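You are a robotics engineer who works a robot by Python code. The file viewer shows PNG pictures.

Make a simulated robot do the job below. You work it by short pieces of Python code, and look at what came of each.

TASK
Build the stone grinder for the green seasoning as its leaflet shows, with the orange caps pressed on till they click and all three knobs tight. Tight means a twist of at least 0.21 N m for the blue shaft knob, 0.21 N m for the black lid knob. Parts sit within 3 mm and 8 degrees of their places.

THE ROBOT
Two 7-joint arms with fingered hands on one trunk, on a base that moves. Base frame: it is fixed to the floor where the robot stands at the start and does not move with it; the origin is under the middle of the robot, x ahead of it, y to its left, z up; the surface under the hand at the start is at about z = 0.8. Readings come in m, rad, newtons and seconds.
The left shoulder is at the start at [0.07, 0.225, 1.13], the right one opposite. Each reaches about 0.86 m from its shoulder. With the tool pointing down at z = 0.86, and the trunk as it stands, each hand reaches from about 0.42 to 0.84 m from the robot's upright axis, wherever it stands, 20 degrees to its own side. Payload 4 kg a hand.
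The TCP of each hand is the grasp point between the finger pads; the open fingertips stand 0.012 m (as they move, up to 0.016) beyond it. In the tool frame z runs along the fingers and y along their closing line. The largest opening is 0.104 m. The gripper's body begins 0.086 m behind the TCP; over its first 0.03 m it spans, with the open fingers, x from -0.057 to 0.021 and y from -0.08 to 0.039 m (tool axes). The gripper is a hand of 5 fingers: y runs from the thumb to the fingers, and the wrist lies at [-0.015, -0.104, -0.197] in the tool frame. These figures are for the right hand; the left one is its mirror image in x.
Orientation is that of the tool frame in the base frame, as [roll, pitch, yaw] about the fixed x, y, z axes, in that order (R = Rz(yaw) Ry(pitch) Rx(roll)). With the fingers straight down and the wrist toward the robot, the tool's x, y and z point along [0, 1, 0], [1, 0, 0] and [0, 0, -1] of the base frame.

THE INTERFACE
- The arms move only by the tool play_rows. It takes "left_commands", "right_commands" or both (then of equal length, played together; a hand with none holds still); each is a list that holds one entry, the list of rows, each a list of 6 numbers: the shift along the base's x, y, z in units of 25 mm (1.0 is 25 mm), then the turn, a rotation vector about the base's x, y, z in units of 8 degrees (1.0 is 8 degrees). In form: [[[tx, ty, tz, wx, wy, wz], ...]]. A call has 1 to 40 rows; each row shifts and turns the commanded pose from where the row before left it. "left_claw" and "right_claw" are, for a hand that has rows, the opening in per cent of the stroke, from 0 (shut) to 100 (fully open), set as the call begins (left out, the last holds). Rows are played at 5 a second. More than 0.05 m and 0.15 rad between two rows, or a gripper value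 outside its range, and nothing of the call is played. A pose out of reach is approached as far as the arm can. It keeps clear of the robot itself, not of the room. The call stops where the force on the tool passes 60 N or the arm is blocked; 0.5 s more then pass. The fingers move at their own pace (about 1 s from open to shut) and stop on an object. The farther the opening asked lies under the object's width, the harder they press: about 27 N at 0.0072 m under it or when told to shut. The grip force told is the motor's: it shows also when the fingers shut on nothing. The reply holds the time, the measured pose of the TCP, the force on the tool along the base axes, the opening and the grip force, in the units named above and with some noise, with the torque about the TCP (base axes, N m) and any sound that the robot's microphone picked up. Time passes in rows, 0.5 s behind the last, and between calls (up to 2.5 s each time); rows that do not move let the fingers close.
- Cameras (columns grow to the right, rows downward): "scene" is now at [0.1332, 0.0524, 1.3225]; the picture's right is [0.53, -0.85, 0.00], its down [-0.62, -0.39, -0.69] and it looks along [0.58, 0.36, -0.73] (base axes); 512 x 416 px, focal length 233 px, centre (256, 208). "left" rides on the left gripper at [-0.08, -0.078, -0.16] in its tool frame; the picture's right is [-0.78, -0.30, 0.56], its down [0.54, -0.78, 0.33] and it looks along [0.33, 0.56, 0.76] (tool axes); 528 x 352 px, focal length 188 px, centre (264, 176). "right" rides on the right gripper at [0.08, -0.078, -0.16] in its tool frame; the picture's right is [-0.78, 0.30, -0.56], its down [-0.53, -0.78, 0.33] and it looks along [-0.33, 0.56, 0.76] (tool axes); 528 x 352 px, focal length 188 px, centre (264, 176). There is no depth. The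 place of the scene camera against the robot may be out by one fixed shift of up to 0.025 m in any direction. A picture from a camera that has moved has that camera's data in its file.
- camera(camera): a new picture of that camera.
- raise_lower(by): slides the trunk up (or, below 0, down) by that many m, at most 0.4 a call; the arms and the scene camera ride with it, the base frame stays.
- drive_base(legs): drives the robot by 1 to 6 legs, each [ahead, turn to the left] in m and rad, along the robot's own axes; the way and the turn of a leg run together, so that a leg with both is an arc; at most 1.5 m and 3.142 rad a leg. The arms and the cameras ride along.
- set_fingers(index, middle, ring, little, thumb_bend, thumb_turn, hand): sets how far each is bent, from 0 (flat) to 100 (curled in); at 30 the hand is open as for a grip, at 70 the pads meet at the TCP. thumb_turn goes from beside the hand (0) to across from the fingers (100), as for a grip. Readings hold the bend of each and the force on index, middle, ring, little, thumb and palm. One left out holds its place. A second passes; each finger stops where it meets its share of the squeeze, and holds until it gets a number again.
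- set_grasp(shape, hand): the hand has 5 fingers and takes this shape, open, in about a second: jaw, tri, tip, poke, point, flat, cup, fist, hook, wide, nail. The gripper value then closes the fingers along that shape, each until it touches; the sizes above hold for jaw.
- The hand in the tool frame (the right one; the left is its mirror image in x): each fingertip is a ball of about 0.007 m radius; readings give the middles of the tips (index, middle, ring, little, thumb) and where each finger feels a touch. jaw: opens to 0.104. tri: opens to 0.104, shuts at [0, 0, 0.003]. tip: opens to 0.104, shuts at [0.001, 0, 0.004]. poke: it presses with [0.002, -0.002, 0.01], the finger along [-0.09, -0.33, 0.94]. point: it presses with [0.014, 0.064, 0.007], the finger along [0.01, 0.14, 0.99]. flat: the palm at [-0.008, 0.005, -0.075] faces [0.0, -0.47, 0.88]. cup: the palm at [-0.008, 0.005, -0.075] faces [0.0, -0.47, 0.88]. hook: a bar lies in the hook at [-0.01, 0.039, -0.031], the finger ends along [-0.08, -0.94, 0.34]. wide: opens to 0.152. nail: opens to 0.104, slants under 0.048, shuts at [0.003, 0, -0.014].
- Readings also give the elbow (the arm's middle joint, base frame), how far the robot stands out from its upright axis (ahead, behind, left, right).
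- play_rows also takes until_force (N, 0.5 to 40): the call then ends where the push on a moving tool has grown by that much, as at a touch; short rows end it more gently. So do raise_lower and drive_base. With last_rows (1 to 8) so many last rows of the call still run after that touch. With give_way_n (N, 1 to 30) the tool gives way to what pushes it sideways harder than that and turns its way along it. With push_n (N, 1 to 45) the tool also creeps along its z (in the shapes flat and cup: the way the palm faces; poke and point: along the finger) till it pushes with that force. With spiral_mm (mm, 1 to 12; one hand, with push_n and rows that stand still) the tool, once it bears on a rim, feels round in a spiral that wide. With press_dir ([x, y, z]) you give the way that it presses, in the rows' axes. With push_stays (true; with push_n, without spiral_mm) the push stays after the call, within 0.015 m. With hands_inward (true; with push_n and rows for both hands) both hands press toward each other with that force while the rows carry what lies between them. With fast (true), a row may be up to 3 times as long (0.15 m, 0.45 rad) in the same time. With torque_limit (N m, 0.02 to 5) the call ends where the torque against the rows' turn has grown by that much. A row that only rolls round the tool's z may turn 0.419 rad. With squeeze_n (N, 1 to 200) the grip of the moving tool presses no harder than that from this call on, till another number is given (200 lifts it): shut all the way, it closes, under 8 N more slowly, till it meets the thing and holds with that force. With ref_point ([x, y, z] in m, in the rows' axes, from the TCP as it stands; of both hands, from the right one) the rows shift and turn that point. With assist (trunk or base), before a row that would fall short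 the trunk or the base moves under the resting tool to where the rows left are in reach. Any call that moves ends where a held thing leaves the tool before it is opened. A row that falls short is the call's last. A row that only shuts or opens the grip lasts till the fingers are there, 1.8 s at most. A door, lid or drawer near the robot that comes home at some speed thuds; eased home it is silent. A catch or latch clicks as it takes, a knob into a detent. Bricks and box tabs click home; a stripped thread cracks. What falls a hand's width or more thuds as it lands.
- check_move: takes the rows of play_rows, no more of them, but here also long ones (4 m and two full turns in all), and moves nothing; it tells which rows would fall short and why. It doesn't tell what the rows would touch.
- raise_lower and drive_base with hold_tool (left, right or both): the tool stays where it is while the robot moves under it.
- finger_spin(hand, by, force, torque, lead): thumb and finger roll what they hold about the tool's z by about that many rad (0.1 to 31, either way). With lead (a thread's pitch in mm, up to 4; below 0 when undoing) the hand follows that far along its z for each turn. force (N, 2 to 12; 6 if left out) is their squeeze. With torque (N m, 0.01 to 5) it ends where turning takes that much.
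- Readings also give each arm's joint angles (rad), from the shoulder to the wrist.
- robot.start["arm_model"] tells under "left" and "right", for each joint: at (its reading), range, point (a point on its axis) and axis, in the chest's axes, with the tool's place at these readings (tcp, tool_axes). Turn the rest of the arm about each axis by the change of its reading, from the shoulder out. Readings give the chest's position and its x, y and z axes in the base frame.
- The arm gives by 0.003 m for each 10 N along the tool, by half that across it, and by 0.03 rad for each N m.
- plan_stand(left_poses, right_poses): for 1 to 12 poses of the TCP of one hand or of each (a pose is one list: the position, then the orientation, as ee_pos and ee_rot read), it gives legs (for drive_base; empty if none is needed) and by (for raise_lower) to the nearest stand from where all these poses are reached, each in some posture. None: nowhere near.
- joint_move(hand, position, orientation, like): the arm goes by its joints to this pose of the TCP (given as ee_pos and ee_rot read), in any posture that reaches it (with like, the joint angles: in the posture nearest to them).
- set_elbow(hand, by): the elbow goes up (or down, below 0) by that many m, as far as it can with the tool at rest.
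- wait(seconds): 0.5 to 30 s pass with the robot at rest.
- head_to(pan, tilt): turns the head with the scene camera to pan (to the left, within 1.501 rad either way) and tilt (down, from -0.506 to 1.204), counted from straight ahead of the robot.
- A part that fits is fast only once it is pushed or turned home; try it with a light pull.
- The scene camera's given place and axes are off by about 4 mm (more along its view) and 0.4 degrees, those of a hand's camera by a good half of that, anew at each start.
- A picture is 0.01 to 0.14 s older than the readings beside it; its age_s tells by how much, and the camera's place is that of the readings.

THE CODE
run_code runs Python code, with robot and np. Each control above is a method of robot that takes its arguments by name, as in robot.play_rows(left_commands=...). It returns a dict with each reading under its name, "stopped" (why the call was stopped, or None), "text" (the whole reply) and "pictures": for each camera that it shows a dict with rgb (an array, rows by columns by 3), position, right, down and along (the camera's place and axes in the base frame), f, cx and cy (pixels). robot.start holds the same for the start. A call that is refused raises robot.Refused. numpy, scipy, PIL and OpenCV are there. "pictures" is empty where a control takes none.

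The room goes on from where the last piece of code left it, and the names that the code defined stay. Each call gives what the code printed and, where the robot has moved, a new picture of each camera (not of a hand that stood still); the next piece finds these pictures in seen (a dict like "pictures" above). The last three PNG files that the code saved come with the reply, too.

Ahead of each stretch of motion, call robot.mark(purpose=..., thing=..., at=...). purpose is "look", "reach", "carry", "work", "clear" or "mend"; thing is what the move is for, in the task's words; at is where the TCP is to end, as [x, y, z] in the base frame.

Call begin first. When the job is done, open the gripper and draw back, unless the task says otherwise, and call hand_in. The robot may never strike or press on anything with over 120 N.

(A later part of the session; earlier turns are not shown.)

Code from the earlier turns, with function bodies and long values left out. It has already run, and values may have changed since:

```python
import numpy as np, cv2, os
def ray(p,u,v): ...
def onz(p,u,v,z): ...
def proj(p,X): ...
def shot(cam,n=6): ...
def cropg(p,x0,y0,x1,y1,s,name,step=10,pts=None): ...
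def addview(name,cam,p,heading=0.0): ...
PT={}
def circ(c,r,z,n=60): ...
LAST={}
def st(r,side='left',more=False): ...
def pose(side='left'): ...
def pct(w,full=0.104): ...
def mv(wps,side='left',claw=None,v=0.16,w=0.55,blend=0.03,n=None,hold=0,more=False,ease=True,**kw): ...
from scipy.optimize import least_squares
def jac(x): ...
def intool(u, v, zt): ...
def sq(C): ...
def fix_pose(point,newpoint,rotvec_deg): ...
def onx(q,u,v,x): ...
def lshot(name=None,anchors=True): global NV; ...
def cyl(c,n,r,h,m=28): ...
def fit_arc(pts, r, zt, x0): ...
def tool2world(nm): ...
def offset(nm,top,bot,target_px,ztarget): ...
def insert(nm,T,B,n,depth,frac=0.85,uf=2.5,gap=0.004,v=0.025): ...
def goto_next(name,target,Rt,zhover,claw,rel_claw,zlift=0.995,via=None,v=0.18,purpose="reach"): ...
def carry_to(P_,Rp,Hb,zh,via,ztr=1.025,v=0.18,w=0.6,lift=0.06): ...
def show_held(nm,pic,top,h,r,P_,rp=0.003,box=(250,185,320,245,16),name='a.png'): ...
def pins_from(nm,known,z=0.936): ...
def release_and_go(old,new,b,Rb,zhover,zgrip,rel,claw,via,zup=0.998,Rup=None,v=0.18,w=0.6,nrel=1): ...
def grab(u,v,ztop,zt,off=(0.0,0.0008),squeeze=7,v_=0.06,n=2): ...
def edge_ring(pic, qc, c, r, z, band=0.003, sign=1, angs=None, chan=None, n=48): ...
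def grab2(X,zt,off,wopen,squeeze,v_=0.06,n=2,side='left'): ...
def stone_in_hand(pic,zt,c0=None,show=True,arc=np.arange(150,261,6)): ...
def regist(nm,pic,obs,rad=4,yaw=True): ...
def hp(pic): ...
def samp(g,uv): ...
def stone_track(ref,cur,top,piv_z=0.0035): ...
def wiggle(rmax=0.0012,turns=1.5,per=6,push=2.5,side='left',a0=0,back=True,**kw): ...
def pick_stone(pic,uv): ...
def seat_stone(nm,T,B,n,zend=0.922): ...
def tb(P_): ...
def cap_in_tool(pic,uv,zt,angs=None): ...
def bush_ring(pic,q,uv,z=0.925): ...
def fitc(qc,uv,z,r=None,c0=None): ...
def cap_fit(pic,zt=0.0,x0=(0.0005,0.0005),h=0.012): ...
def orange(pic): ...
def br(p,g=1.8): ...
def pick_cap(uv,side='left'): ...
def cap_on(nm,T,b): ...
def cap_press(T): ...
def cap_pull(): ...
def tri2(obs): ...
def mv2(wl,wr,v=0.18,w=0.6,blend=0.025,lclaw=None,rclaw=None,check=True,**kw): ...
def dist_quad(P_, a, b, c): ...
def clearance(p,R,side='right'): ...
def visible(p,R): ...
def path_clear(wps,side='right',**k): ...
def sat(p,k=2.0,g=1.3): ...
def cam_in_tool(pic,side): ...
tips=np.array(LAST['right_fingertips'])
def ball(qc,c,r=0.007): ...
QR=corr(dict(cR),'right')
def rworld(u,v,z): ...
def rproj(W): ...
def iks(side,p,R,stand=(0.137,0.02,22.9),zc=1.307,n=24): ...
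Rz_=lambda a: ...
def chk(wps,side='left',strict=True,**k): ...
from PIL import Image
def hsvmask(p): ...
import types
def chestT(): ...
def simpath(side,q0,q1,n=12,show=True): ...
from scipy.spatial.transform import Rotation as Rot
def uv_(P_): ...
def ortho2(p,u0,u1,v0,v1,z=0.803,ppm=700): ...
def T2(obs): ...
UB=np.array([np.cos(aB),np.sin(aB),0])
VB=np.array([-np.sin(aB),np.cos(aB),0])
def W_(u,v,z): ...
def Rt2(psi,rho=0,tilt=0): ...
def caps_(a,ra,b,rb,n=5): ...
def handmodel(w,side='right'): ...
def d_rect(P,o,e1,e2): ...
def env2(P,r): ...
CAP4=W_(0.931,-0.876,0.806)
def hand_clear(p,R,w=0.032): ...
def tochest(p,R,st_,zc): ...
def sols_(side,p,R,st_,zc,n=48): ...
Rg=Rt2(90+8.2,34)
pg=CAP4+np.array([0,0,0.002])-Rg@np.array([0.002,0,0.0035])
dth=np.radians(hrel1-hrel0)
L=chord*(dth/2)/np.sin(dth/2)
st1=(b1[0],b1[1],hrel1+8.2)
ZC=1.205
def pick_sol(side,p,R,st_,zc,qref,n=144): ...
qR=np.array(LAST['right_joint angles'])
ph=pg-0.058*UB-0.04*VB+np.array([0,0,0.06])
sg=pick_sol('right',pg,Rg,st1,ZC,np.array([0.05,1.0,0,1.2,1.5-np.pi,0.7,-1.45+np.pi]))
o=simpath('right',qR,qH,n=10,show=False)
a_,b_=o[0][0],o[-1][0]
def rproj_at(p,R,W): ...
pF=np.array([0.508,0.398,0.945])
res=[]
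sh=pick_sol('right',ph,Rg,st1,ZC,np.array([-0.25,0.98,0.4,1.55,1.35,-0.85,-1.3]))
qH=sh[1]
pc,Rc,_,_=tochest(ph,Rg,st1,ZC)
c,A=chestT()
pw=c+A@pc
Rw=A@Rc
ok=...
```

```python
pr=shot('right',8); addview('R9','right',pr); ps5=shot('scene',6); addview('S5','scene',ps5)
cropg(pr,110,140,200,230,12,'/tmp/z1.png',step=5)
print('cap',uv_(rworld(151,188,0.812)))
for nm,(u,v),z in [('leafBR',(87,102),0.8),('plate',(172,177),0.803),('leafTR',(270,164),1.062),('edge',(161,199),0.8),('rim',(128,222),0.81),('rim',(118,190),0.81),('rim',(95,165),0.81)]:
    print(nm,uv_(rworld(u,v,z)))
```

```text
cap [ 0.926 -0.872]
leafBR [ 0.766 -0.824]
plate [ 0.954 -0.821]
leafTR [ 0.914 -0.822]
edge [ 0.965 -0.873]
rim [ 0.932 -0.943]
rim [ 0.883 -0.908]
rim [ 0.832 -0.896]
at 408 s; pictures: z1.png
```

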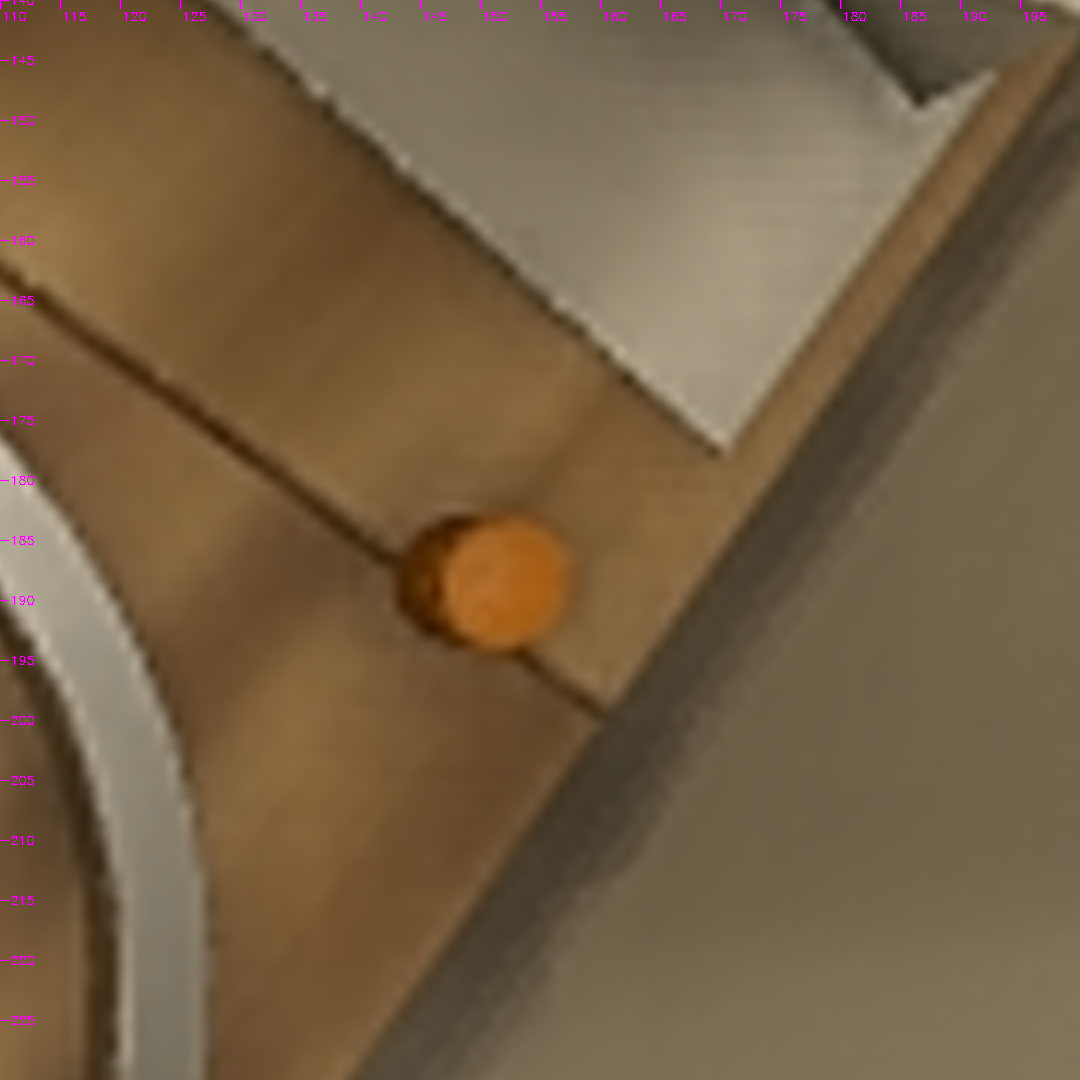

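```python
r=robot.raise_lower(by=-0.225); st(r,'right'); print(r['chest position'],r['right_joint angles'])
pr=shot('right',10); addview('R10','right',pr)
cropg(pr,200,150,310,260,10,'/tmp/z1.png',step=5)
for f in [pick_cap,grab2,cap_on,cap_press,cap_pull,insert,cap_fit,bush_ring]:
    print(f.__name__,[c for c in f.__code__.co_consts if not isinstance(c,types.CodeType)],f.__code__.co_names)
```

```text
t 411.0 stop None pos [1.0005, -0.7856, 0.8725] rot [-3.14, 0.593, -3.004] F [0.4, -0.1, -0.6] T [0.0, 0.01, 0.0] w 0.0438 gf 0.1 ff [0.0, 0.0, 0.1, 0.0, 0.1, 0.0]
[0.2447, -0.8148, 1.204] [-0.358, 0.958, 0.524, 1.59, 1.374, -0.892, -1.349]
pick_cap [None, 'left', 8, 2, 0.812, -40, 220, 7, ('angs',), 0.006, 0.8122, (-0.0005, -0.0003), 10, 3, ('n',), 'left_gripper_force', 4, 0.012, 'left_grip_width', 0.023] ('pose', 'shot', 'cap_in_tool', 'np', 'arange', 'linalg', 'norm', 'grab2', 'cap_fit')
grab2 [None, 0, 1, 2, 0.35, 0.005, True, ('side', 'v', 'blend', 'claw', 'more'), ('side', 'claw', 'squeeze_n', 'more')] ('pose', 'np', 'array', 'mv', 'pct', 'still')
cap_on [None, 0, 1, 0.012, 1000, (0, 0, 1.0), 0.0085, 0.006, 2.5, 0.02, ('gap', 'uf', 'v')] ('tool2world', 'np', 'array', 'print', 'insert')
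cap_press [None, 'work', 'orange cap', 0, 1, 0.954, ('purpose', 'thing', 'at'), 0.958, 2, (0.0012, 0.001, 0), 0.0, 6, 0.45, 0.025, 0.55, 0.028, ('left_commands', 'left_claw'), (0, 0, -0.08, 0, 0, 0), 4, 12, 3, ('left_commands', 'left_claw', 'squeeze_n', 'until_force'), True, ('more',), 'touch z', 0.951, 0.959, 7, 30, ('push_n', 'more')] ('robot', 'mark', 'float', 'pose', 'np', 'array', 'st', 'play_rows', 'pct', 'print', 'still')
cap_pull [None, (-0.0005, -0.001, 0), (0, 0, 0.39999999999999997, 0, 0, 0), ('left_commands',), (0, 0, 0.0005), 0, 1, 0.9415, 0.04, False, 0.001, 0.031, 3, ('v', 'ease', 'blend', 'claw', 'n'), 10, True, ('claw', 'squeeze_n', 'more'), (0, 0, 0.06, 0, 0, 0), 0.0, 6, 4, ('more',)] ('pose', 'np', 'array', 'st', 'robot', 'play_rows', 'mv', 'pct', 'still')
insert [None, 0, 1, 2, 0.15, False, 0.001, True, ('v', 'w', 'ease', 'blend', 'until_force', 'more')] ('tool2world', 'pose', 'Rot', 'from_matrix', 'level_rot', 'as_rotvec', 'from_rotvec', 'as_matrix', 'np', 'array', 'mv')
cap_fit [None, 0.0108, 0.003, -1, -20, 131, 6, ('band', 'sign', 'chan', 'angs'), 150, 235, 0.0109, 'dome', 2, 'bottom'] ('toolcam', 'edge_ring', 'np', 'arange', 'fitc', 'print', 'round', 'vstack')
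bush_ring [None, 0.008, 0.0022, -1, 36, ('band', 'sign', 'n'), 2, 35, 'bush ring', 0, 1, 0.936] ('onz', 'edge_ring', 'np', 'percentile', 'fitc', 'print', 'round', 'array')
at 411 s; pictures: scene, right, left, z1.png
```

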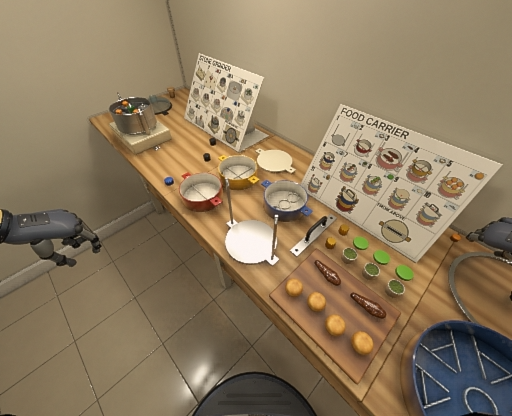

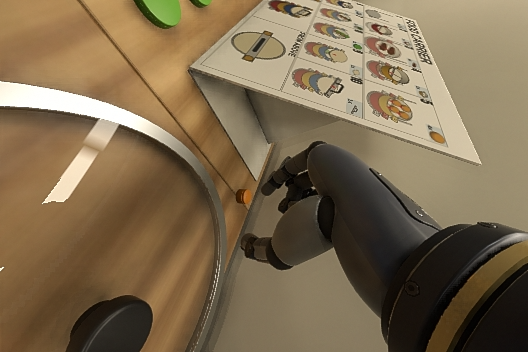

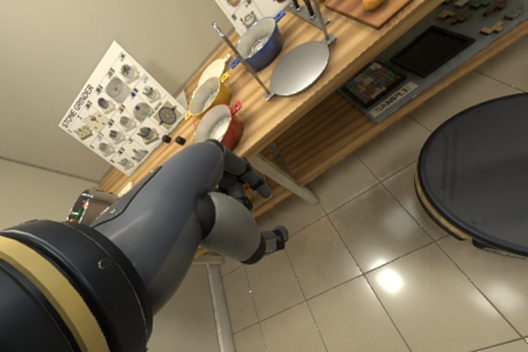

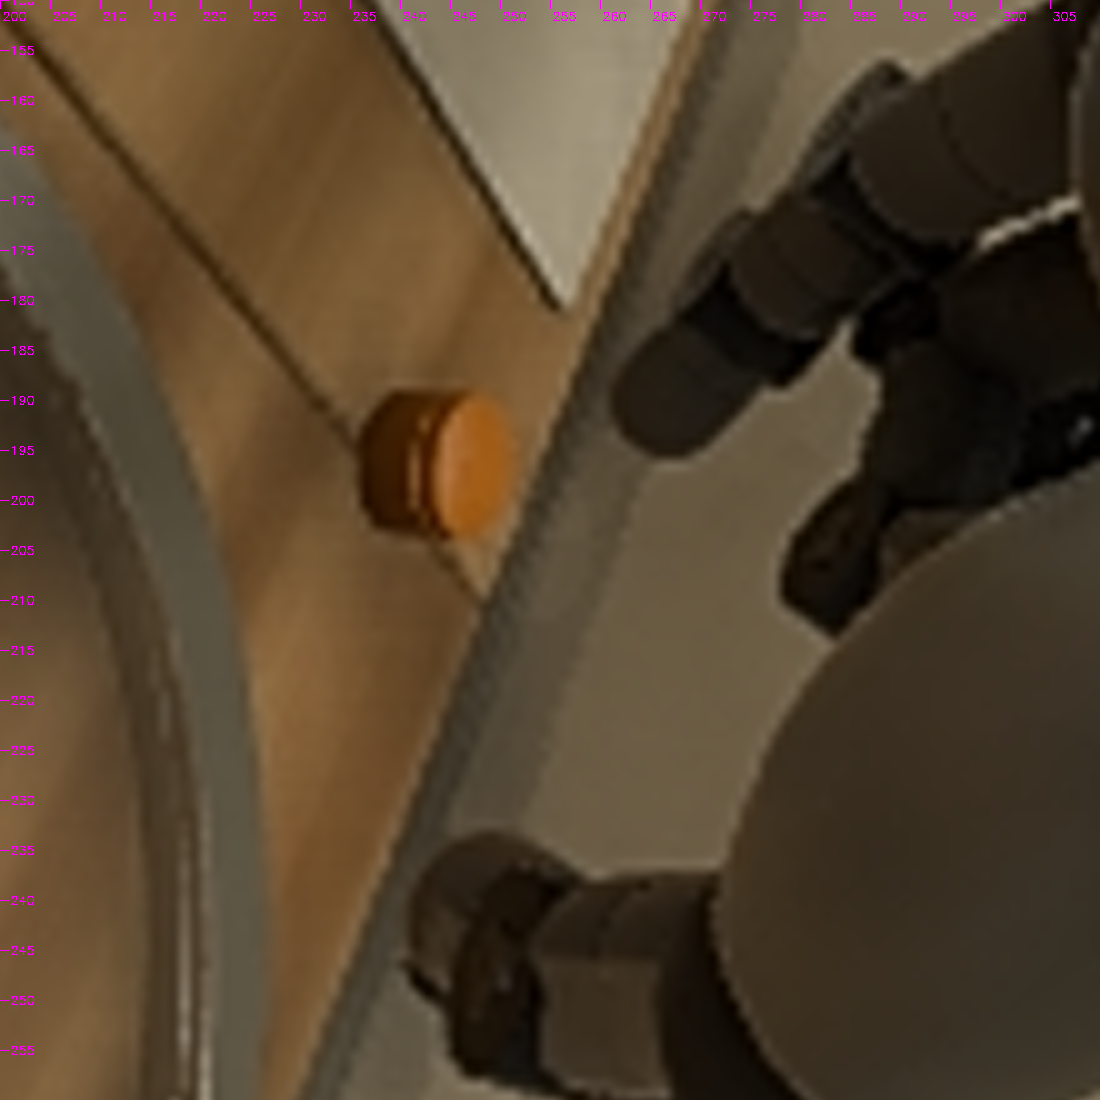

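```python
def rq(p,R):
    return dict(f=QR['f'],cx=QR['cx'],cy=QR['cy'],position=p+R@QR['position'],right=R@QR['right'],down=R@QR['down'],along=R@QR['along'])
E=lambda e:Rot.from_euler('xyz',e).as_matrix()
q9=rq(np.array([1.0003,-0.7871,1.0976]),E([-3.139,0.589,-3.003])); p10,R10=pose('right'); q10=rq(p10,R10)
def trix(L):
    A_=np.zeros((3,3)); b_=np.zeros(3)
    for q,u,v in L:
        d=ray(q,u,v); d=d/np.linalg.norm(d); M=np.eye(3)-np.outer(d,d); A_+=M; b_+=M@q['position']
    X=np.linalg.solve(A_,b_); return X,[np.round(np.array(proj(q,X)[:2])-[u,v],2) for q,u,v in L]
X,e=trix([(q9,152.1,188.5),(q10,247.3,196.5)]); print(X,uv_(X),e)
for z in [0.811,0.812,0.813,0.814]: print(z,np.round(onz(q9,152.1,188.5,z),4),np.round(onz(q10,247.3,196.5,z),4))
print('plate corner',trix([(q9,170.3,178),(q10,256.3,181.5)]))
print('seam end',trix([(q9,160.8,200),(q10,248.5,211)]))
from PIL import ImageDraw
def overlay(pic,q,curves,box,s,name):
    x0,y0,x1,y1=box
    im=Image.fromarray(np.asarray(pic['rgb']).clip(0,255).astype(np.uint8)).crop(box).resize(((x1-x0)*s,(y1-y0)*s),Image.BICUBIC)
    d=ImageDraw.Draw(im)
    for C,col in curves:
        for P_ in C:
            u,v=proj(q,P_)[:2]; x,y=(u-x0)*s,(v-y0)*s; d.ellipse([x-1.5,y-1.5,x+1.5,y+1.5],fill=col)
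    im.save(name)
import dis
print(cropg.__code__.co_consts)
tips=np.array(LAST['right_fingertips'])
cropg(pr,225,175,285,260,14,'/tmp/z1.png',step=5,pts=[proj(q10,P_)[:2] for P_ in np.vstack([circ(X[:2],0.0108,X[2],40),circ(X[:2],0.0108,X[2]-0.012,40),p10+tips[[0,4]]@R10.T])])
```

```text
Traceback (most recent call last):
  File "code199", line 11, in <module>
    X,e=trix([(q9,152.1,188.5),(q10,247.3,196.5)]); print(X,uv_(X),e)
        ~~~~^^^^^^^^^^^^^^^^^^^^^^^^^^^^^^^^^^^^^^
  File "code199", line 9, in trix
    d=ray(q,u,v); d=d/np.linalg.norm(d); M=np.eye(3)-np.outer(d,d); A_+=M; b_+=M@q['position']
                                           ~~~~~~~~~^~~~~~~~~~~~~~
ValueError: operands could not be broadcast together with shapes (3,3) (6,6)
at 411 s; pictures: none, as the robot has not moved
```

```python
print(ray(q10,100,100))
def trix(L):
    A_=np.zeros((3,3)); b_=np.zeros(3)
    for q,u,v in L:
        d=ray(q,u,v)[1]; d=d/np.linalg.norm(d); M=np.eye(3)-np.outer(d,d); A_+=M; b_+=M@q['position']
    X=np.linalg.solve(A_,b_); return X,[np.round(np.array(proj(q,X)[:2])-[u,v],2) for q,u,v in L]
X,e=trix([(q9,152.1,188.5),(q10,247.3,196.5)]); print(X,uv_(X),e)
for z in [0.811,0.812,0.813,0.814]: print(z,np.round(onz(q9,152.1,188.5,z),4),np.round(onz(q10,247.3,196.5,z),4))
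print('plate corner',trix([(q9,170.3,178),(q10,256.3,181.5)]))
print('seam end',trix([(q9,160.8,200),(q10,248.5,211)]))
print(circ(X[:2],0.0108,X[2],4))
tips=np.array(LAST['right_fingertips'])
cropg(pr,225,175,285,260,14,'/tmp/z1.png',step=5,pts=[proj(q10,P_)[:2] for P_ in np.vstack([circ(X[:2],0.0108,X[2],24),circ(X[:2],0.0108,X[2]-0.012,24),p10+tips[[0,4]]@R10.T])])
```

```text
(array([ 0.8624, -0.8809,  0.9562]), array([ 0.0447,  0.4551, -0.8893]))
[ 1.0436 -0.73    0.8115] [ 0.929 -0.871] [array([-0.02,  0.17]), array([ 0.02, -0.23])]
0.811 [ 1.0437 -0.7295  0.811 ] [ 1.0445 -0.7297  0.811 ]
0.812 [ 1.0432 -0.7299  0.812 ] [ 1.0432 -0.7307  0.812 ]
0.813 [ 1.0427 -0.7303  0.813 ] [ 1.042  -0.7318  0.813 ]
0.814 [ 1.0422 -0.7307  0.814 ] [ 1.0407 -0.7328  0.814 ]
plate corner (array([ 1.0626, -0.6791,  0.7981]), [array([-0.01,  0.16]), array([ 0.01, -0.22])])
seam end (array([ 1.0833, -0.7273,  0.7964]), [array([-0.04,  0.19]), array([ 0.04, -0.25])])
[[ 1.0544 -0.73    0.8115]
 [ 1.0436 -0.7192  0.8115]
 [ 1.0328 -0.73    0.8115]
 [ 1.0436 -0.7408  0.8115]]
at 411 s; pictures: z1.png
```

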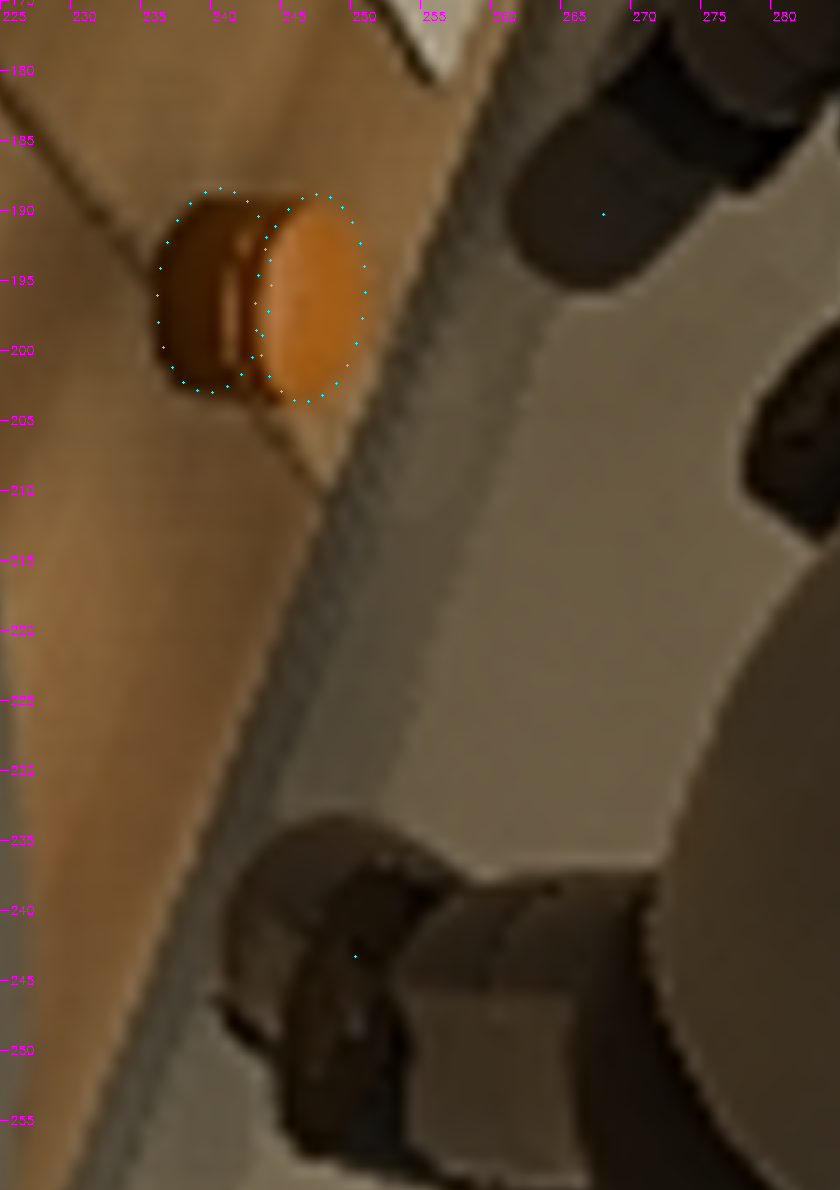

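```python
Cc=np.array([X[0],X[1],0.8092]); mid_t=np.array([0.0008,-0.0008,0.0035])
pg2=Cc-Rg@mid_t
wps=[(pg2+np.array([0,0,0.03])-0.012*UB-0.004*VB,Rg),(pg2+np.array([0,0,0.012]),Rg),(pg2+np.array([0,0,0.0015]),Rg)]
chk(wps,'right',v=0.07,blend=0.008)
r=mv(wps[:1],'right',claw=pct(0.034),v=0.09,blend=0.008)
r=mv(wps[1:],'right',v=0.03,blend=0.004,until_force=4,more=True)
pr=shot('right',10); addview('R11','right',pr)
p11,R11=pose('right'); q11=rq(p11,R11); tips=np.array(LAST['right_fingertips']); print(tips[[0,4]], p11-pg2)
cropg(pr,230,180,295,255,14,'/tmp/z1.png',step=5,pts=[proj(q11,P_)[:2] for P_ in np.vstack([circ(X[:2],0.0108,X[2],24),circ(X[:2],0.0108,X[2]-0.012,24),p11+tips[[0,4]]@R11.T])])
```

```text
10 rows; every row is in reach
t 412.6 stop None pos [1.0311, -0.735, 0.8417] rot [-3.136, 0.59, -2.994] F [0.0, 0.3, -0.1] T [0.0, -0.04, 0.03] w 0.036 gf 0.0 ff [0.1, 0.0, 0.0, 0.0, 0.0, 0.1]
    right joints allow a turn about the tool's z of : [1.92, -2.443]
   err mm [ 0.2  0.  -0.8] deg [-0.29  0.15  0.08]
t 414.5 stop None pos [1.0422, -0.7301, 0.814] rot [3.137, 0.593, -3.0] F [-0.6, 0.0, 0.3] T [0.0, 0.01, -0.04] w 0.036 gf 0.1 ff [0.0, 0.0, 0.0, 0.1, 0.0, 0.0]
    right joints allow a turn about the tool's z of : [6.283, -2.443]
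   q [0.04, 0.911, 0.161, 1.267, 1.36, -0.808, -1.497] elbow [0.7009, -1.0134, 1.0076] chest [0.2449, -0.8146, 1.204] 
   bend [57.0, 93.0, 95.0, 96.0, 56.0, 100.0] tips [[-0.0003, 0.0246, 0.0042], [-0.0086, -0.0042, -0.0478], [-0.0249, -0.0078, -0.0552], [-0.0356, -0.0082, -0.0618], [0.0003, -0.0254, 0.0028]]
   err mm [-0.1 -0.7 -0. ] deg [0.21 0.05 0.06]
[[-0.0003  0.0246  0.0042]
 [ 0.0003 -0.0254  0.0028]] [-0.0001 -0.0007  0.0015]
at 415 s; pictures: scene, right, z1.png
```

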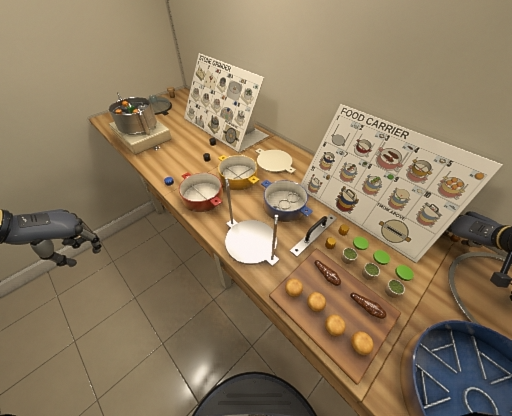

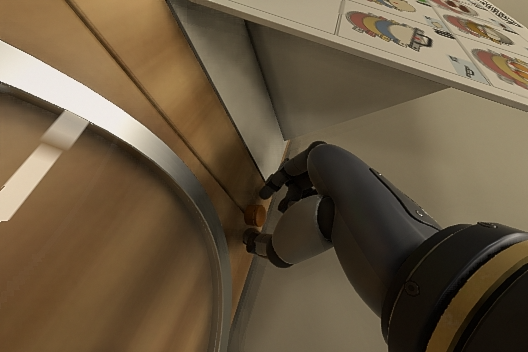

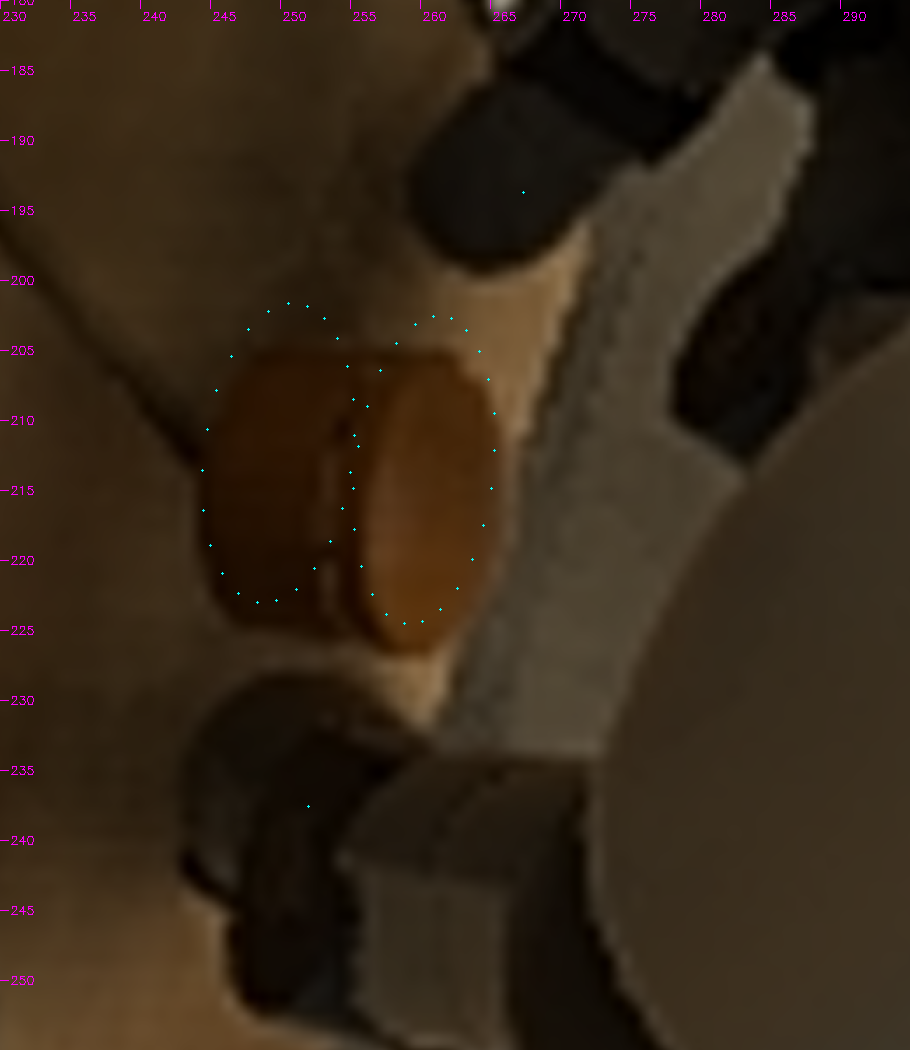

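```python
tw=p11+tips[[0,4]]@R11.T
bi=onz(q11,265.3,193.3,tw[0,2]); bt=onz(q11,251,236,tw[1,2]); cc=onz(q11,260.3,216,0.8115)
print(bi-tw[0],bt-tw[1]); d=cc-(bi+bt)/2; d2=cc-tw.mean(0); print('offset',d@UB,d@VB,d2@UB,d2@VB)
dd=(d+d2)/2; dd[2]=0
assert np.linalg.norm(dd)<0.005
tgt=p11+dd; tgt[2]=pg2[2]
rows=[(tgt-p11)/0.025/2]*2
r=robot.play_rows(right_commands=[[list(map(float,x))+[0,0,0] for x in rows]+[[0]*6]*3],right_claw=0,squeeze_n=7); st(r,'right',True)
pr=shot('right',10); addview('R12','right',pr)
p12,R12=pose('right'); q12=rq(p12,R12); tips=np.array(LAST['right_fingertips'])
cropg(pr,230,180,295,255,14,'/tmp/z1.png',step=5,pts=[proj(q12,P_)[:2] for P_ in np.vstack([p12+tips[[0,4]]@R12.T])])
```

```text
[-0.0041 -0.0032  0.    ] [-0.0028 -0.      0.    ]
offset 0.0042514402392141 -0.0007687995208790117 0.0006454943651538216 -0.0018765564145164014
t 416.0 stop None pos [1.0442, -0.7315, 0.8121] rot [3.137, 0.593, -3.0] F [-0.1, -0.8, -0.7] T [0.04, -0.01, 0.02] w 0.0194 gf 6.4 ff [5.4, 0.0, 0.1, 0.0, 5.4, 0.1]
    left_mean force : [-0.38, -0.19, 0.22]
    right_mean force : [0.08, -0.15, 0.1]
    right_touch : [[-0.001, 0.0102, 0.0027], None, None, None, [0.0001, -0.0122, 0.0005]]
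    right joints allow a turn about the tool's z of : [6.283, -2.443]
   q [0.047, 0.909, 0.161, 1.255, 1.367, -0.81, -1.511] elbow [0.6974, -1.0137, 1.0069] chest [0.2449, -0.8146, 1.204] 
   bend [64.0, 94.0, 97.0, 98.0, 62.0, 100.0] tips [[0.0001, 0.014, 0.0038], [-0.0082, -0.0043, -0.0493], [-0.0249, -0.0067, -0.0578], [-0.0358, -0.0087, -0.0643], [-0.0001, -0.0169, 0.0018]]
at 416 s; pictures: scene, right, z1.png
```

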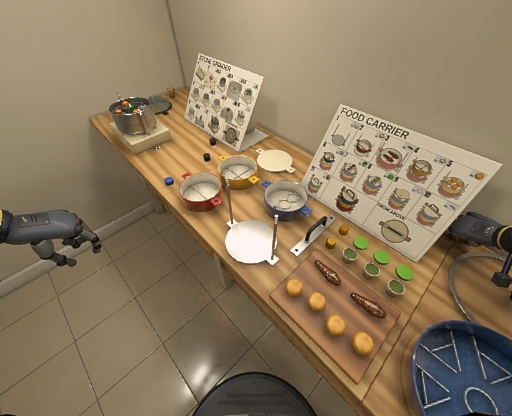

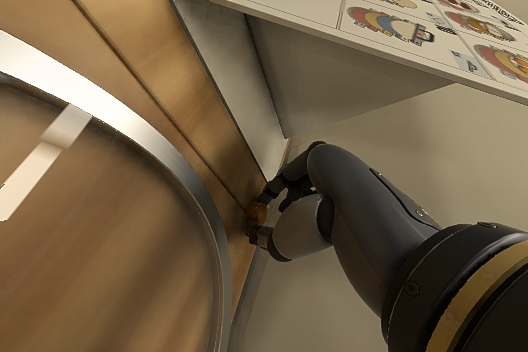

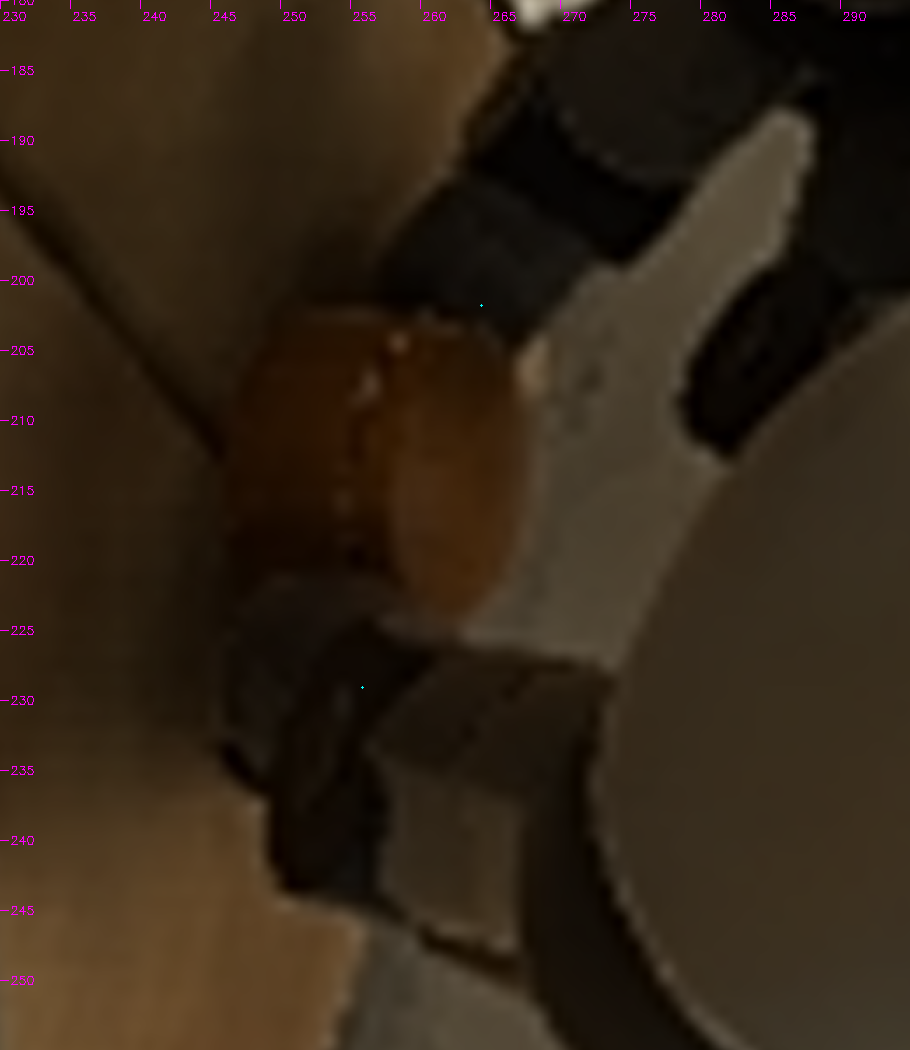

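```python
p,R=pose('right')
wps=[(p+np.array([0,0,0.025])-0.006*UB,Rg),(W_(0.87,-0.915,0.88),Rg),(W_(0.72,-0.92,0.97),Rg)]
chk(wps,'right',v=0.16,blend=0.02)
P0=[p]+[w[0] for w in wps]
for a_,b_ in zip(P0[:-1],P0[1:]):
    for t in [0.33,0.66,1]: print({k:round(x*1000) for k,x in hand_clear(a_+(b_-a_)*t,Rg).items()})
bA=W_(0.05,-0.02,0); stA=(bA[0],bA[1],45+8.2); ZA=1.38
for nm,pp,RR in [('ride',W_(0.645,-0.12,1.145),Rt2(96.2,34)),('mid',W_(0.6,0.1,1.07),Rt2(96,34)),('hoverF',np.array([0.508,0.398,0.984]),Rt2(96,34)),('press',np.array([0.508,0.398,0.954]),Rt2(85,0)),('blue',np.array([0.44,0.009,0.812]),Rt2(55,0)),('shaft',np.array([0.458,0.389,0.96]),Rt2(60,0))]:
    print(nm)
    for s in sols_('right',pp,RR,stA,ZA,n=36):
        if s[1][5]<0 and s[0]>0.3 and s[2][2]<1.35: print('  ',round(s[0],2),np.round(s[1],2),np.round(s[2],2))
```

```text
11 rows; every row is in reach
{'wall': 17, 'leaf': 27, 'plate': 17, 'lid': 19, 'duck': 191, 'table': 20}
{'wall': 19, 'leaf': 22, 'plate': 22, 'lid': 25, 'duck': 192, 'table': 28}
{'wall': 21, 'leaf': 17, 'plate': 28, 'lid': 31, 'duck': 193, 'table': 36}
{'wall': 39, 'leaf': 18, 'plate': 48, 'lid': 31, 'duck': 186, 'table': 51}
{'wall': 57, 'leaf': 27, 'plate': 68, 'lid': 41, 'duck': 182, 'table': 65}
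{'wall': 75, 'leaf': 37, 'plate': 88, 'lid': 44, 'duck': 181, 'table': 79}
{'wall': 124, 'leaf': 50, 'plate': 113, 'lid': 74, 'duck': 208, 'table': 109}
{'wall': 174, 'leaf': 85, 'plate': 139, 'lid': 103, 'duck': 241, 'table': 139}
{'wall': 225, 'leaf': 134, 'plate': 175, 'lid': 146, 'duck': 282, 'table': 169}
ride
mid
hoverF
   0.45 [ 1.44  0.47 -2.11  1.66  0.32 -0.92  0.98] [0.56 0.07 1.33]
   0.63 [ 1.31  0.52 -1.93  1.66  0.29 -0.96  0.83] [0.56 0.05 1.3 ]
   0.83 [ 1.17  0.56 -1.74  1.66  0.27 -1.    0.67] [0.56 0.03 1.26]
   0.85 [ 1.02  0.56 -1.54  1.66  0.23 -1.03  0.52] [0.55 0.01 1.23]
   0.85 [ 0.88  0.55 -1.34  1.66  0.19 -1.06  0.37] [ 0.53 -0.    1.2 ]
   0.85 [ 0.74  0.51 -1.15  1.66  0.15 -1.08  0.22] [ 0.51 -0.01  1.17]
   0.85 [ 0.62  0.45 -0.97  1.66  0.11 -1.1   0.08] [ 0.49 -0.02  1.14]
   0.77 [ 0.51  0.37 -0.81  1.66  0.06 -1.11 -0.07] [ 0.46 -0.02  1.11]
   0.67 [ 0.42  0.27 -0.66  1.66  0.01 -1.11 -0.22] [ 0.42 -0.02  1.09]
   0.57 [ 0.35  0.17 -0.52  1.66 -0.04 -1.11 -0.37] [ 0.39 -0.02  1.08]
   0.46 [ 0.3   0.06 -0.39  1.66 -0.09 -1.1  -0.51] [ 0.35 -0.01  1.07]
   0.34 [ 0.26 -0.06 -0.27  1.66 -0.13 -1.09 -0.66] [0.32 0.01 1.07]
press
   0.4 [ 1.47  0.52 -2.16  1.44  0.9  -0.39  0.94] [0.57 0.05 1.34]
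   0.6 [ 1.35  0.58 -1.97  1.44  0.93 -0.48  0.77] [0.57 0.03 1.31]
   0.8 [ 1.23  0.61 -1.76  1.44  0.92 -0.58  0.63] [0.57 0.02 1.28]
   1.01 [ 1.09  0.62 -1.55  1.44  0.89 -0.67  0.5 ] [0.56 0.   1.25]
   1.01 [ 0.95  0.6  -1.34  1.44  0.85 -0.76  0.39] [ 0.55 -0.01  1.22]
   0.97 [ 0.83  0.57 -1.14  1.44  0.8  -0.85  0.28] [ 0.53 -0.01  1.19]
   0.91 [ 0.71  0.51 -0.94  1.44  0.74 -0.93  0.17] [ 0.51 -0.02  1.16]
   0.84 [ 0.62  0.44 -0.77  1.44  0.68 -1.01  0.06] [ 0.49 -0.02  1.14]
   0.75 [ 0.54  0.35 -0.6   1.44  0.6  -1.08 -0.05] [ 0.46 -0.01  1.12]
   0.66 [ 0.48  0.26 -0.45  1.44  0.52 -1.14 -0.16] [ 0.43 -0.    1.1 ]
   0.55 [ 0.44  0.15 -0.31  1.44  0.44 -1.2  -0.28] [0.4  0.01 1.09]
   0.44 [ 0.42  0.04 -0.17  1.44  0.35 -1.24 -0.39] [0.37 0.02 1.09]
   0.33 [ 0.4  -0.07 -0.04  1.44  0.26 -1.28 -0.51] [0.34 0.04 1.09]
blue
   0.4 [ 0.69  1.11 -2.16  1.96 -0.6  -0.99  2.18] [ 0.56 -0.19  1.25]
   0.55 [ 0.37  1.17 -1.78  1.96 -0.6  -0.9   2.03] [ 0.54 -0.23  1.24]
   0.55 [ 0.02  1.17 -1.34  1.96 -0.59 -0.82  1.87] [ 0.52 -0.26  1.23]
   0.55 [-0.29  1.11 -0.96  1.96 -0.55 -0.74  1.69] [ 0.48 -0.29  1.22]
   0.55 [-0.5   1.01 -0.68  1.96 -0.49 -0.66  1.49] [ 0.45 -0.32  1.21]
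   0.52 [-0.63  0.89 -0.47  1.96 -0.4  -0.6   1.26] [ 0.41 -0.33  1.2 ]
   0.44 [-0.71  0.76 -0.3   1.96 -0.27 -0.55  1.  ] [ 0.37 -0.34  1.18]
   0.4 [-0.75  0.63 -0.17  1.96 -0.11 -0.52  0.72] [ 0.32 -0.34  1.17]
   0.38 [-0.77  0.49 -0.06  1.96  0.06 -0.52  0.42] [ 0.28 -0.34  1.16]
   0.38 [-0.78  0.34  0.04  1.96  0.22 -0.54  0.12] [ 0.24 -0.32  1.14]
   0.39 [-0.76  0.2   0.14  1.96  0.36 -0.58 -0.15] [ 0.21 -0.3   1.13]
   0.42 [-0.73  0.07  0.24  1.96  0.46 -0.64 -0.39] [ 0.17 -0.27  1.12]
   0.33 [-0.69 -0.07  0.35  1.96  0.53 -0.71 -0.6 ] [ 0.14 -0.24  1.11]
shaft
   0.46 [ 1.44  0.45 -2.1   1.64  0.58 -0.88  1.65] [0.56 0.07 1.33]
   0.64 [ 1.31  0.5  -1.92  1.64  0.55 -0.95  1.51] [0.56 0.05 1.3 ]
   0.84 [ 1.17  0.53 -1.73  1.64  0.51 -1.02  1.37] [0.56 0.03 1.26]
   0.87 [ 1.03  0.54 -1.53  1.64  0.46 -1.08  1.24] [0.55 0.02 1.23]
   0.87 [ 0.89  0.53 -1.34  1.64  0.41 -1.14  1.11] [0.53 0.   1.2 ]
   0.82 [ 0.75  0.49 -1.15  1.64  0.35 -1.19  0.98] [ 0.51 -0.01  1.17]
   0.78 [ 0.63  0.43 -0.97  1.64  0.28 -1.23  0.84] [ 0.49 -0.01  1.14]
   0.75 [ 0.53  0.35 -0.81  1.64  0.21 -1.26  0.71] [ 0.46 -0.01  1.11]
   0.66 [ 0.44  0.26 -0.66  1.64  0.13 -1.28  0.57] [ 0.42 -0.01  1.09]
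   0.55 [ 0.37  0.15 -0.52  1.64  0.05 -1.29  0.44] [ 0.39 -0.01  1.08]
   0.44 [ 0.31  0.04 -0.4   1.64 -0.02 -1.29  0.3 ] [0.35 0.   1.07]
   0.33 [ 0.27 -0.07 -0.27  1.64 -0.1  -1.29  0.16] [0.31 0.01 1.07]
at 416 s; pictures: scene
```

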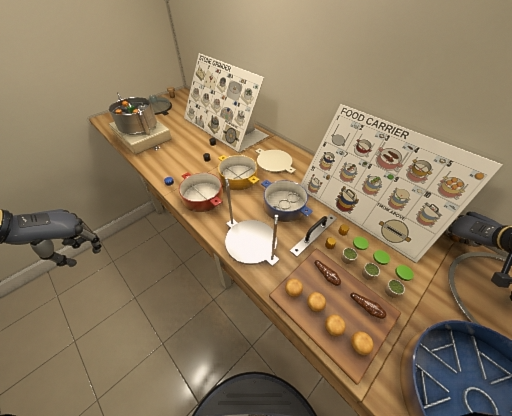

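```python
def bestneg(side,pp,RR,st_,zc,zmin=1.0):
    S=[s for s in sols_(side,pp,RR,st_,zc,n=36) if s[1][5]<0 and s[2][2]>zmin and s[2][2]<zc-0.08]
    if not S: return None
    s=max(S,key=lambda s:s[0]); return round(float(s[0]),2),np.round(s[1],2).tolist()
for (u,v,h) in [(0.05,-0.02,45),(0.02,-0.06,60),(0.0,-0.05,70),(-0.04,-0.03,80)]:
    b=W_(u,v,0); s_=(b[0],b[1],h+8.2)
    rel=Rot.from_euler('z',h-47,degrees=True).apply([0.695,-0.093,0]); ride=W_(u+rel[0],v+rel[1],1.10)
    print((u,v,h),'ride ends',uv_(ride),'psi',h+43+8.2)
    for zc in [1.38]:
        for nm,pp,RR in [('hoverF',np.array([0.508,0.398,0.984]),Rt2(min(h+51,110),34)),('press',np.array([0.508,0.398,0.954]),Rt2(85,0)),('blue',np.array([0.44,0.009,0.812]),Rt2(35,0)),('blue',np.array([0.44,0.009,0.812]),Rt2(60,0)),('shaft',np.array([0.458,0.389,0.96]),Rt2(60,0)),('shaft',np.array([0.458,0.389,0.96]),Rt2(20,0))]:
            print('   ',zc,nm,bestneg('right',pp,RR,s_,zc))
```

```text
(0.05, -0.02, 45) ride ends [ 0.741 -0.137] psi 96.2
    1.38 hoverF (0.85, [1.02, 0.56, -1.54, 1.66, 0.23, -1.03, 0.52])
    1.38 press (1.01, [1.09, 0.62, -1.55, 1.44, 0.89, -0.67, 0.5])
    1.38 blue (0.52, [0.41, 1.08, -1.82, 1.99, -0.43, -1.19, 2.21])
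    1.38 blue (0.56, [0.37, 1.19, -1.77, 1.95, -0.64, -0.83, 1.99])
    1.38 shaft (0.87, [1.03, 0.54, -1.53, 1.64, 0.46, -1.08, 1.24])
    1.38 shaft (0.56, [1.26, 0.32, -1.85, 1.51, 0.66, -1.44, 2.03])
(0.02, -0.06, 60) ride ends [0.718 0.006] psi 111.2
    1.38 hoverF (0.8, [1.06, 0.93, -1.59, 1.71, 0.3, -0.73, 0.47])
    1.38 press (1.04, [0.94, 0.89, -1.35, 1.48, 0.91, -0.66, 0.48])
    1.38 blue (0.53, [0.29, 1.17, -1.76, 1.98, -0.42, -1.23, 2.43])
    1.38 blue (0.58, [0.17, 1.27, -1.65, 1.94, -0.71, -0.92, 2.24])
    1.38 shaft (0.83, [1.06, 0.83, -1.57, 1.68, 0.5, -1.01, 1.37])
    1.38 shaft (0.57, [1.22, 0.62, -1.76, 1.57, 0.64, -1.44, 2.04])
(0.0, -0.05, 70) ride ends [0.676 0.136] psi 121.2
    1.38 hoverF (0.69, [0.64, 1.2, -1.16, 1.82, 0.27, -0.7, 0.42])
    1.38 press (0.93, [0.8, 1.18, -1.28, 1.58, 0.92, -0.55, 0.55])
    1.38 blue (0.5, [-0.45, 1.23, -1.07, 1.95, -0.55, -1.15, 2.51])
    1.38 blue (0.51, [-0.25, 1.32, -1.37, 1.89, -0.86, -0.97, 2.49])
    1.38 shaft (0.7, [1.03, 1.12, -1.61, 1.81, 0.47, -0.94, 1.48])
    1.38 shaft (0.55, [1.06, 0.93, -1.59, 1.73, 0.57, -1.46, 2.04])
(-0.04, -0.03, 80) ride ends [0.594 0.271] psi 131.2
    1.38 hoverF (0.67, [-0.48, 1.15, 0.08, 1.85, 0.41, -0.61, 0.06])
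    1.38 press (0.92, [-0.23, 1.33, -0.25, 1.6, 1.1, -0.47, 0.29])
    1.38 blue (0.23, [-0.92, -0.14, 0.72, 1.85, 0.45, -0.45, 0.15])
    1.38 blue (0.27, [0.31, -0.11, 2.29, 1.75, 0.47, -1.61, -1.81])
    1.38 shaft (0.65, [-0.2, 1.26, -0.28, 1.87, 0.46, -0.89, 1.22])
    1.38 shaft (0.62, [0.56, 1.25, -1.09, 1.84, 0.51, -1.39, 1.97])
at 416 s; pictures: none, as the robot has not moved
```

```python
robot.mark(purpose="carry", thing="fourth orange cap", at=[0.508,0.398,0.984])
p,R=pose('right')
wps=[(p+np.array([0,0,0.022])-0.008*UB-0.003*VB,Rg),(W_(0.872,-0.912,0.875),Rg),(W_(0.82,-0.92,0.92),Rg)]
chk(wps,'right',v=0.12,blend=0.015)
r=mv(wps,'right',v=0.12,blend=0.015,more=True)
assert r['stopped'] is None and 0.016<r['right_grip_width']<0.023
r=robot.raise_lower(by=0.176); st(r,'right')
assert r['stopped'] is None and 0.016<r['right_grip_width']<0.023
x0,y0,h0=r['robot x, y, heading']; b0=np.array([x0,y0,0]); print(uv_(b0),np.degrees(h0)-8.2,r['chest position'])
def plan3(b0,h0,bend,hend,L3=0.2):
    def f(x):
        h1,L2=x; d=hend-h1; ch=L3*np.sinc(d/2/np.pi); m=h1+d/2
        return (b0[:2]+L2*np.array([np.cos(h1),np.sin(h1)])+ch*np.array([np.cos(m),np.sin(m)]))-bend[:2]
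    x=least_squares(f,[np.radians(110),0.6]).x
    return [[0.0,float(x[0]-h0)],[float(x[1]),0.0],[L3,float(hend-x[0])]]
legs=plan3(b0,h0,W_(0.02,-0.06,0),np.radians(68.2)); print(legs)
r=robot.drive_base(legs=legs); st(r,'right',True); print(r['robot x, y, heading'],uv_(r['robot x, y, heading']))
```

```text
9 rows; every row is in reach
t 418.2 stop None pos [0.9431, -0.7935, 0.9208] rot [3.137, 0.597, -2.999] F [0.0, 0.1, -0.2] T [0.01, 0.0, -0.01] w 0.0178 gf 7.2 ff [5.6, 0.0, 0.0, 0.0, 5.4, 0.0]
    right_touch : [[-0.0014, 0.0098, 0.0031], None, None, None, [-0.0002, -0.0119, 0.0013]]
    right joints allow a turn about the tool's z of : [1.745, -4.712]
   q [-0.56, 0.899, 0.754, 1.885, 1.314, -0.984, -1.182] elbow [0.6359, -1.1136, 1.033] chest [0.2448, -0.8146, 1.204] 
   bend [64.0, 100.0, 100.0, 100.0, 61.0, 100.0] tips [[0.0001, 0.014, 0.0038], [-0.008, -0.0033, -0.059], [-0.0247, -0.0043, -0.0666], [-0.0371, -0.0052, -0.0715], [-0.0001, -0.0169, 0.0018]]
   err mm [0.3 0.1 0.8] deg [ 0.24 -0.17  0.12]
t 420.9 stop None pos [0.9423, -0.7928, 1.0962] rot [3.137, 0.595, -3.0] F [0.0, -0.6, -0.5] T [-0.03, -0.01, 0.02] w 0.0178 gf 7.2 ff [5.8, 0.1, 0.1, 0.0, 5.8, 0.0]
    right_touch : [[0.0003, 0.0077, 0.0027], None, None, None, [-0.0003, -0.0126, 0.001]]
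[ 0.125 -0.837] 46.74665255304595 [0.2453, -0.8144, 1.3798]
[[0.0, 0.9800580744350366], [0.5992884098570262, 0.0], [0.2, -0.7487435245749037]]
t 429.4 stop None pos [0.6954, 0.1249, 1.097] rot [-3.139, 0.595, -2.759] F [0.5, -0.3, -0.7] T [0.02, 0.02, 0.03] w 0.0183 gf 7.1 ff [5.9, 0.0, 0.0, 0.1, 5.6, 0.0]
    right_touch : [[-0.0006, 0.0092, 0.0032], None, None, None, [-0.0012, -0.0122, 0.0024]]
   q [-0.569, 0.909, 0.752, 1.887, 1.307, -0.977, -1.161] elbow [0.4746, -0.2617, 1.2125] chest [0.0228, -0.0652, 1.38] 
   bend [65.0, 100.0, 100.0, 100.0, 63.0, 100.0] tips [[0.0009, 0.0139, 0.0021], [-0.008, -0.0033, -0.059], [-0.0247, -0.0043, -0.0666], [-0.0371, -0.0052, -0.0715], [0.0004, -0.0178, 0.0028]]
[0.0213, -0.0677, 1.206] [ 0.011 -0.07 ]
at 429 s; pictures: scene, right, left
```

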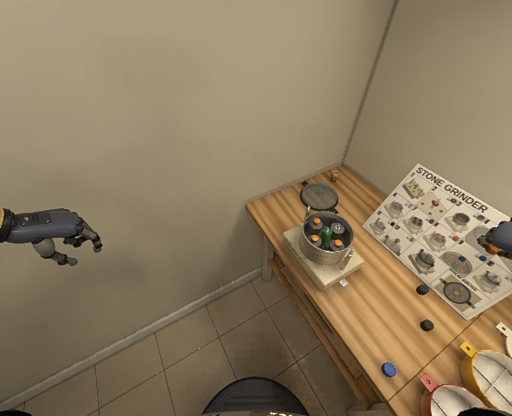

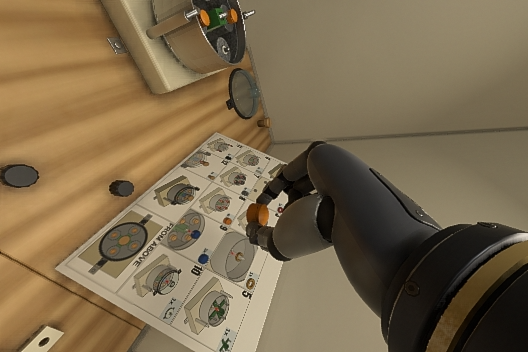

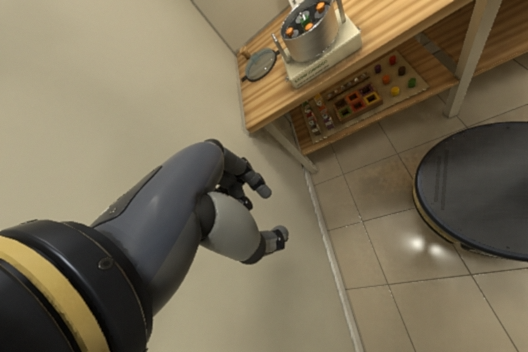

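```python
pr=shot('right',14); addview('R13','right',pr); p13,R13=pose('right'); q13=rq(p13,R13)
a=Image.fromarray(np.asarray(pr['rgb']).clip(0,255).astype(np.uint8)).crop((50,120,300,352)).resize((1500,1392),Image.LANCZOS).rotate(120,Image.BICUBIC,expand=False); a.save('/tmp/z2.png')
cropg(pr,235,190,285,245,20,'/tmp/z1.png',step=5)
cropg(pr,180,0,265,70,14,'/tmp/z3.png',step=5,pts=[proj(q13,PT[k])[:2] for k in ['pF','shaft','postL','postR']])
```

```text
at 429 s; pictures: z2.png, z1.png, z3.png
```

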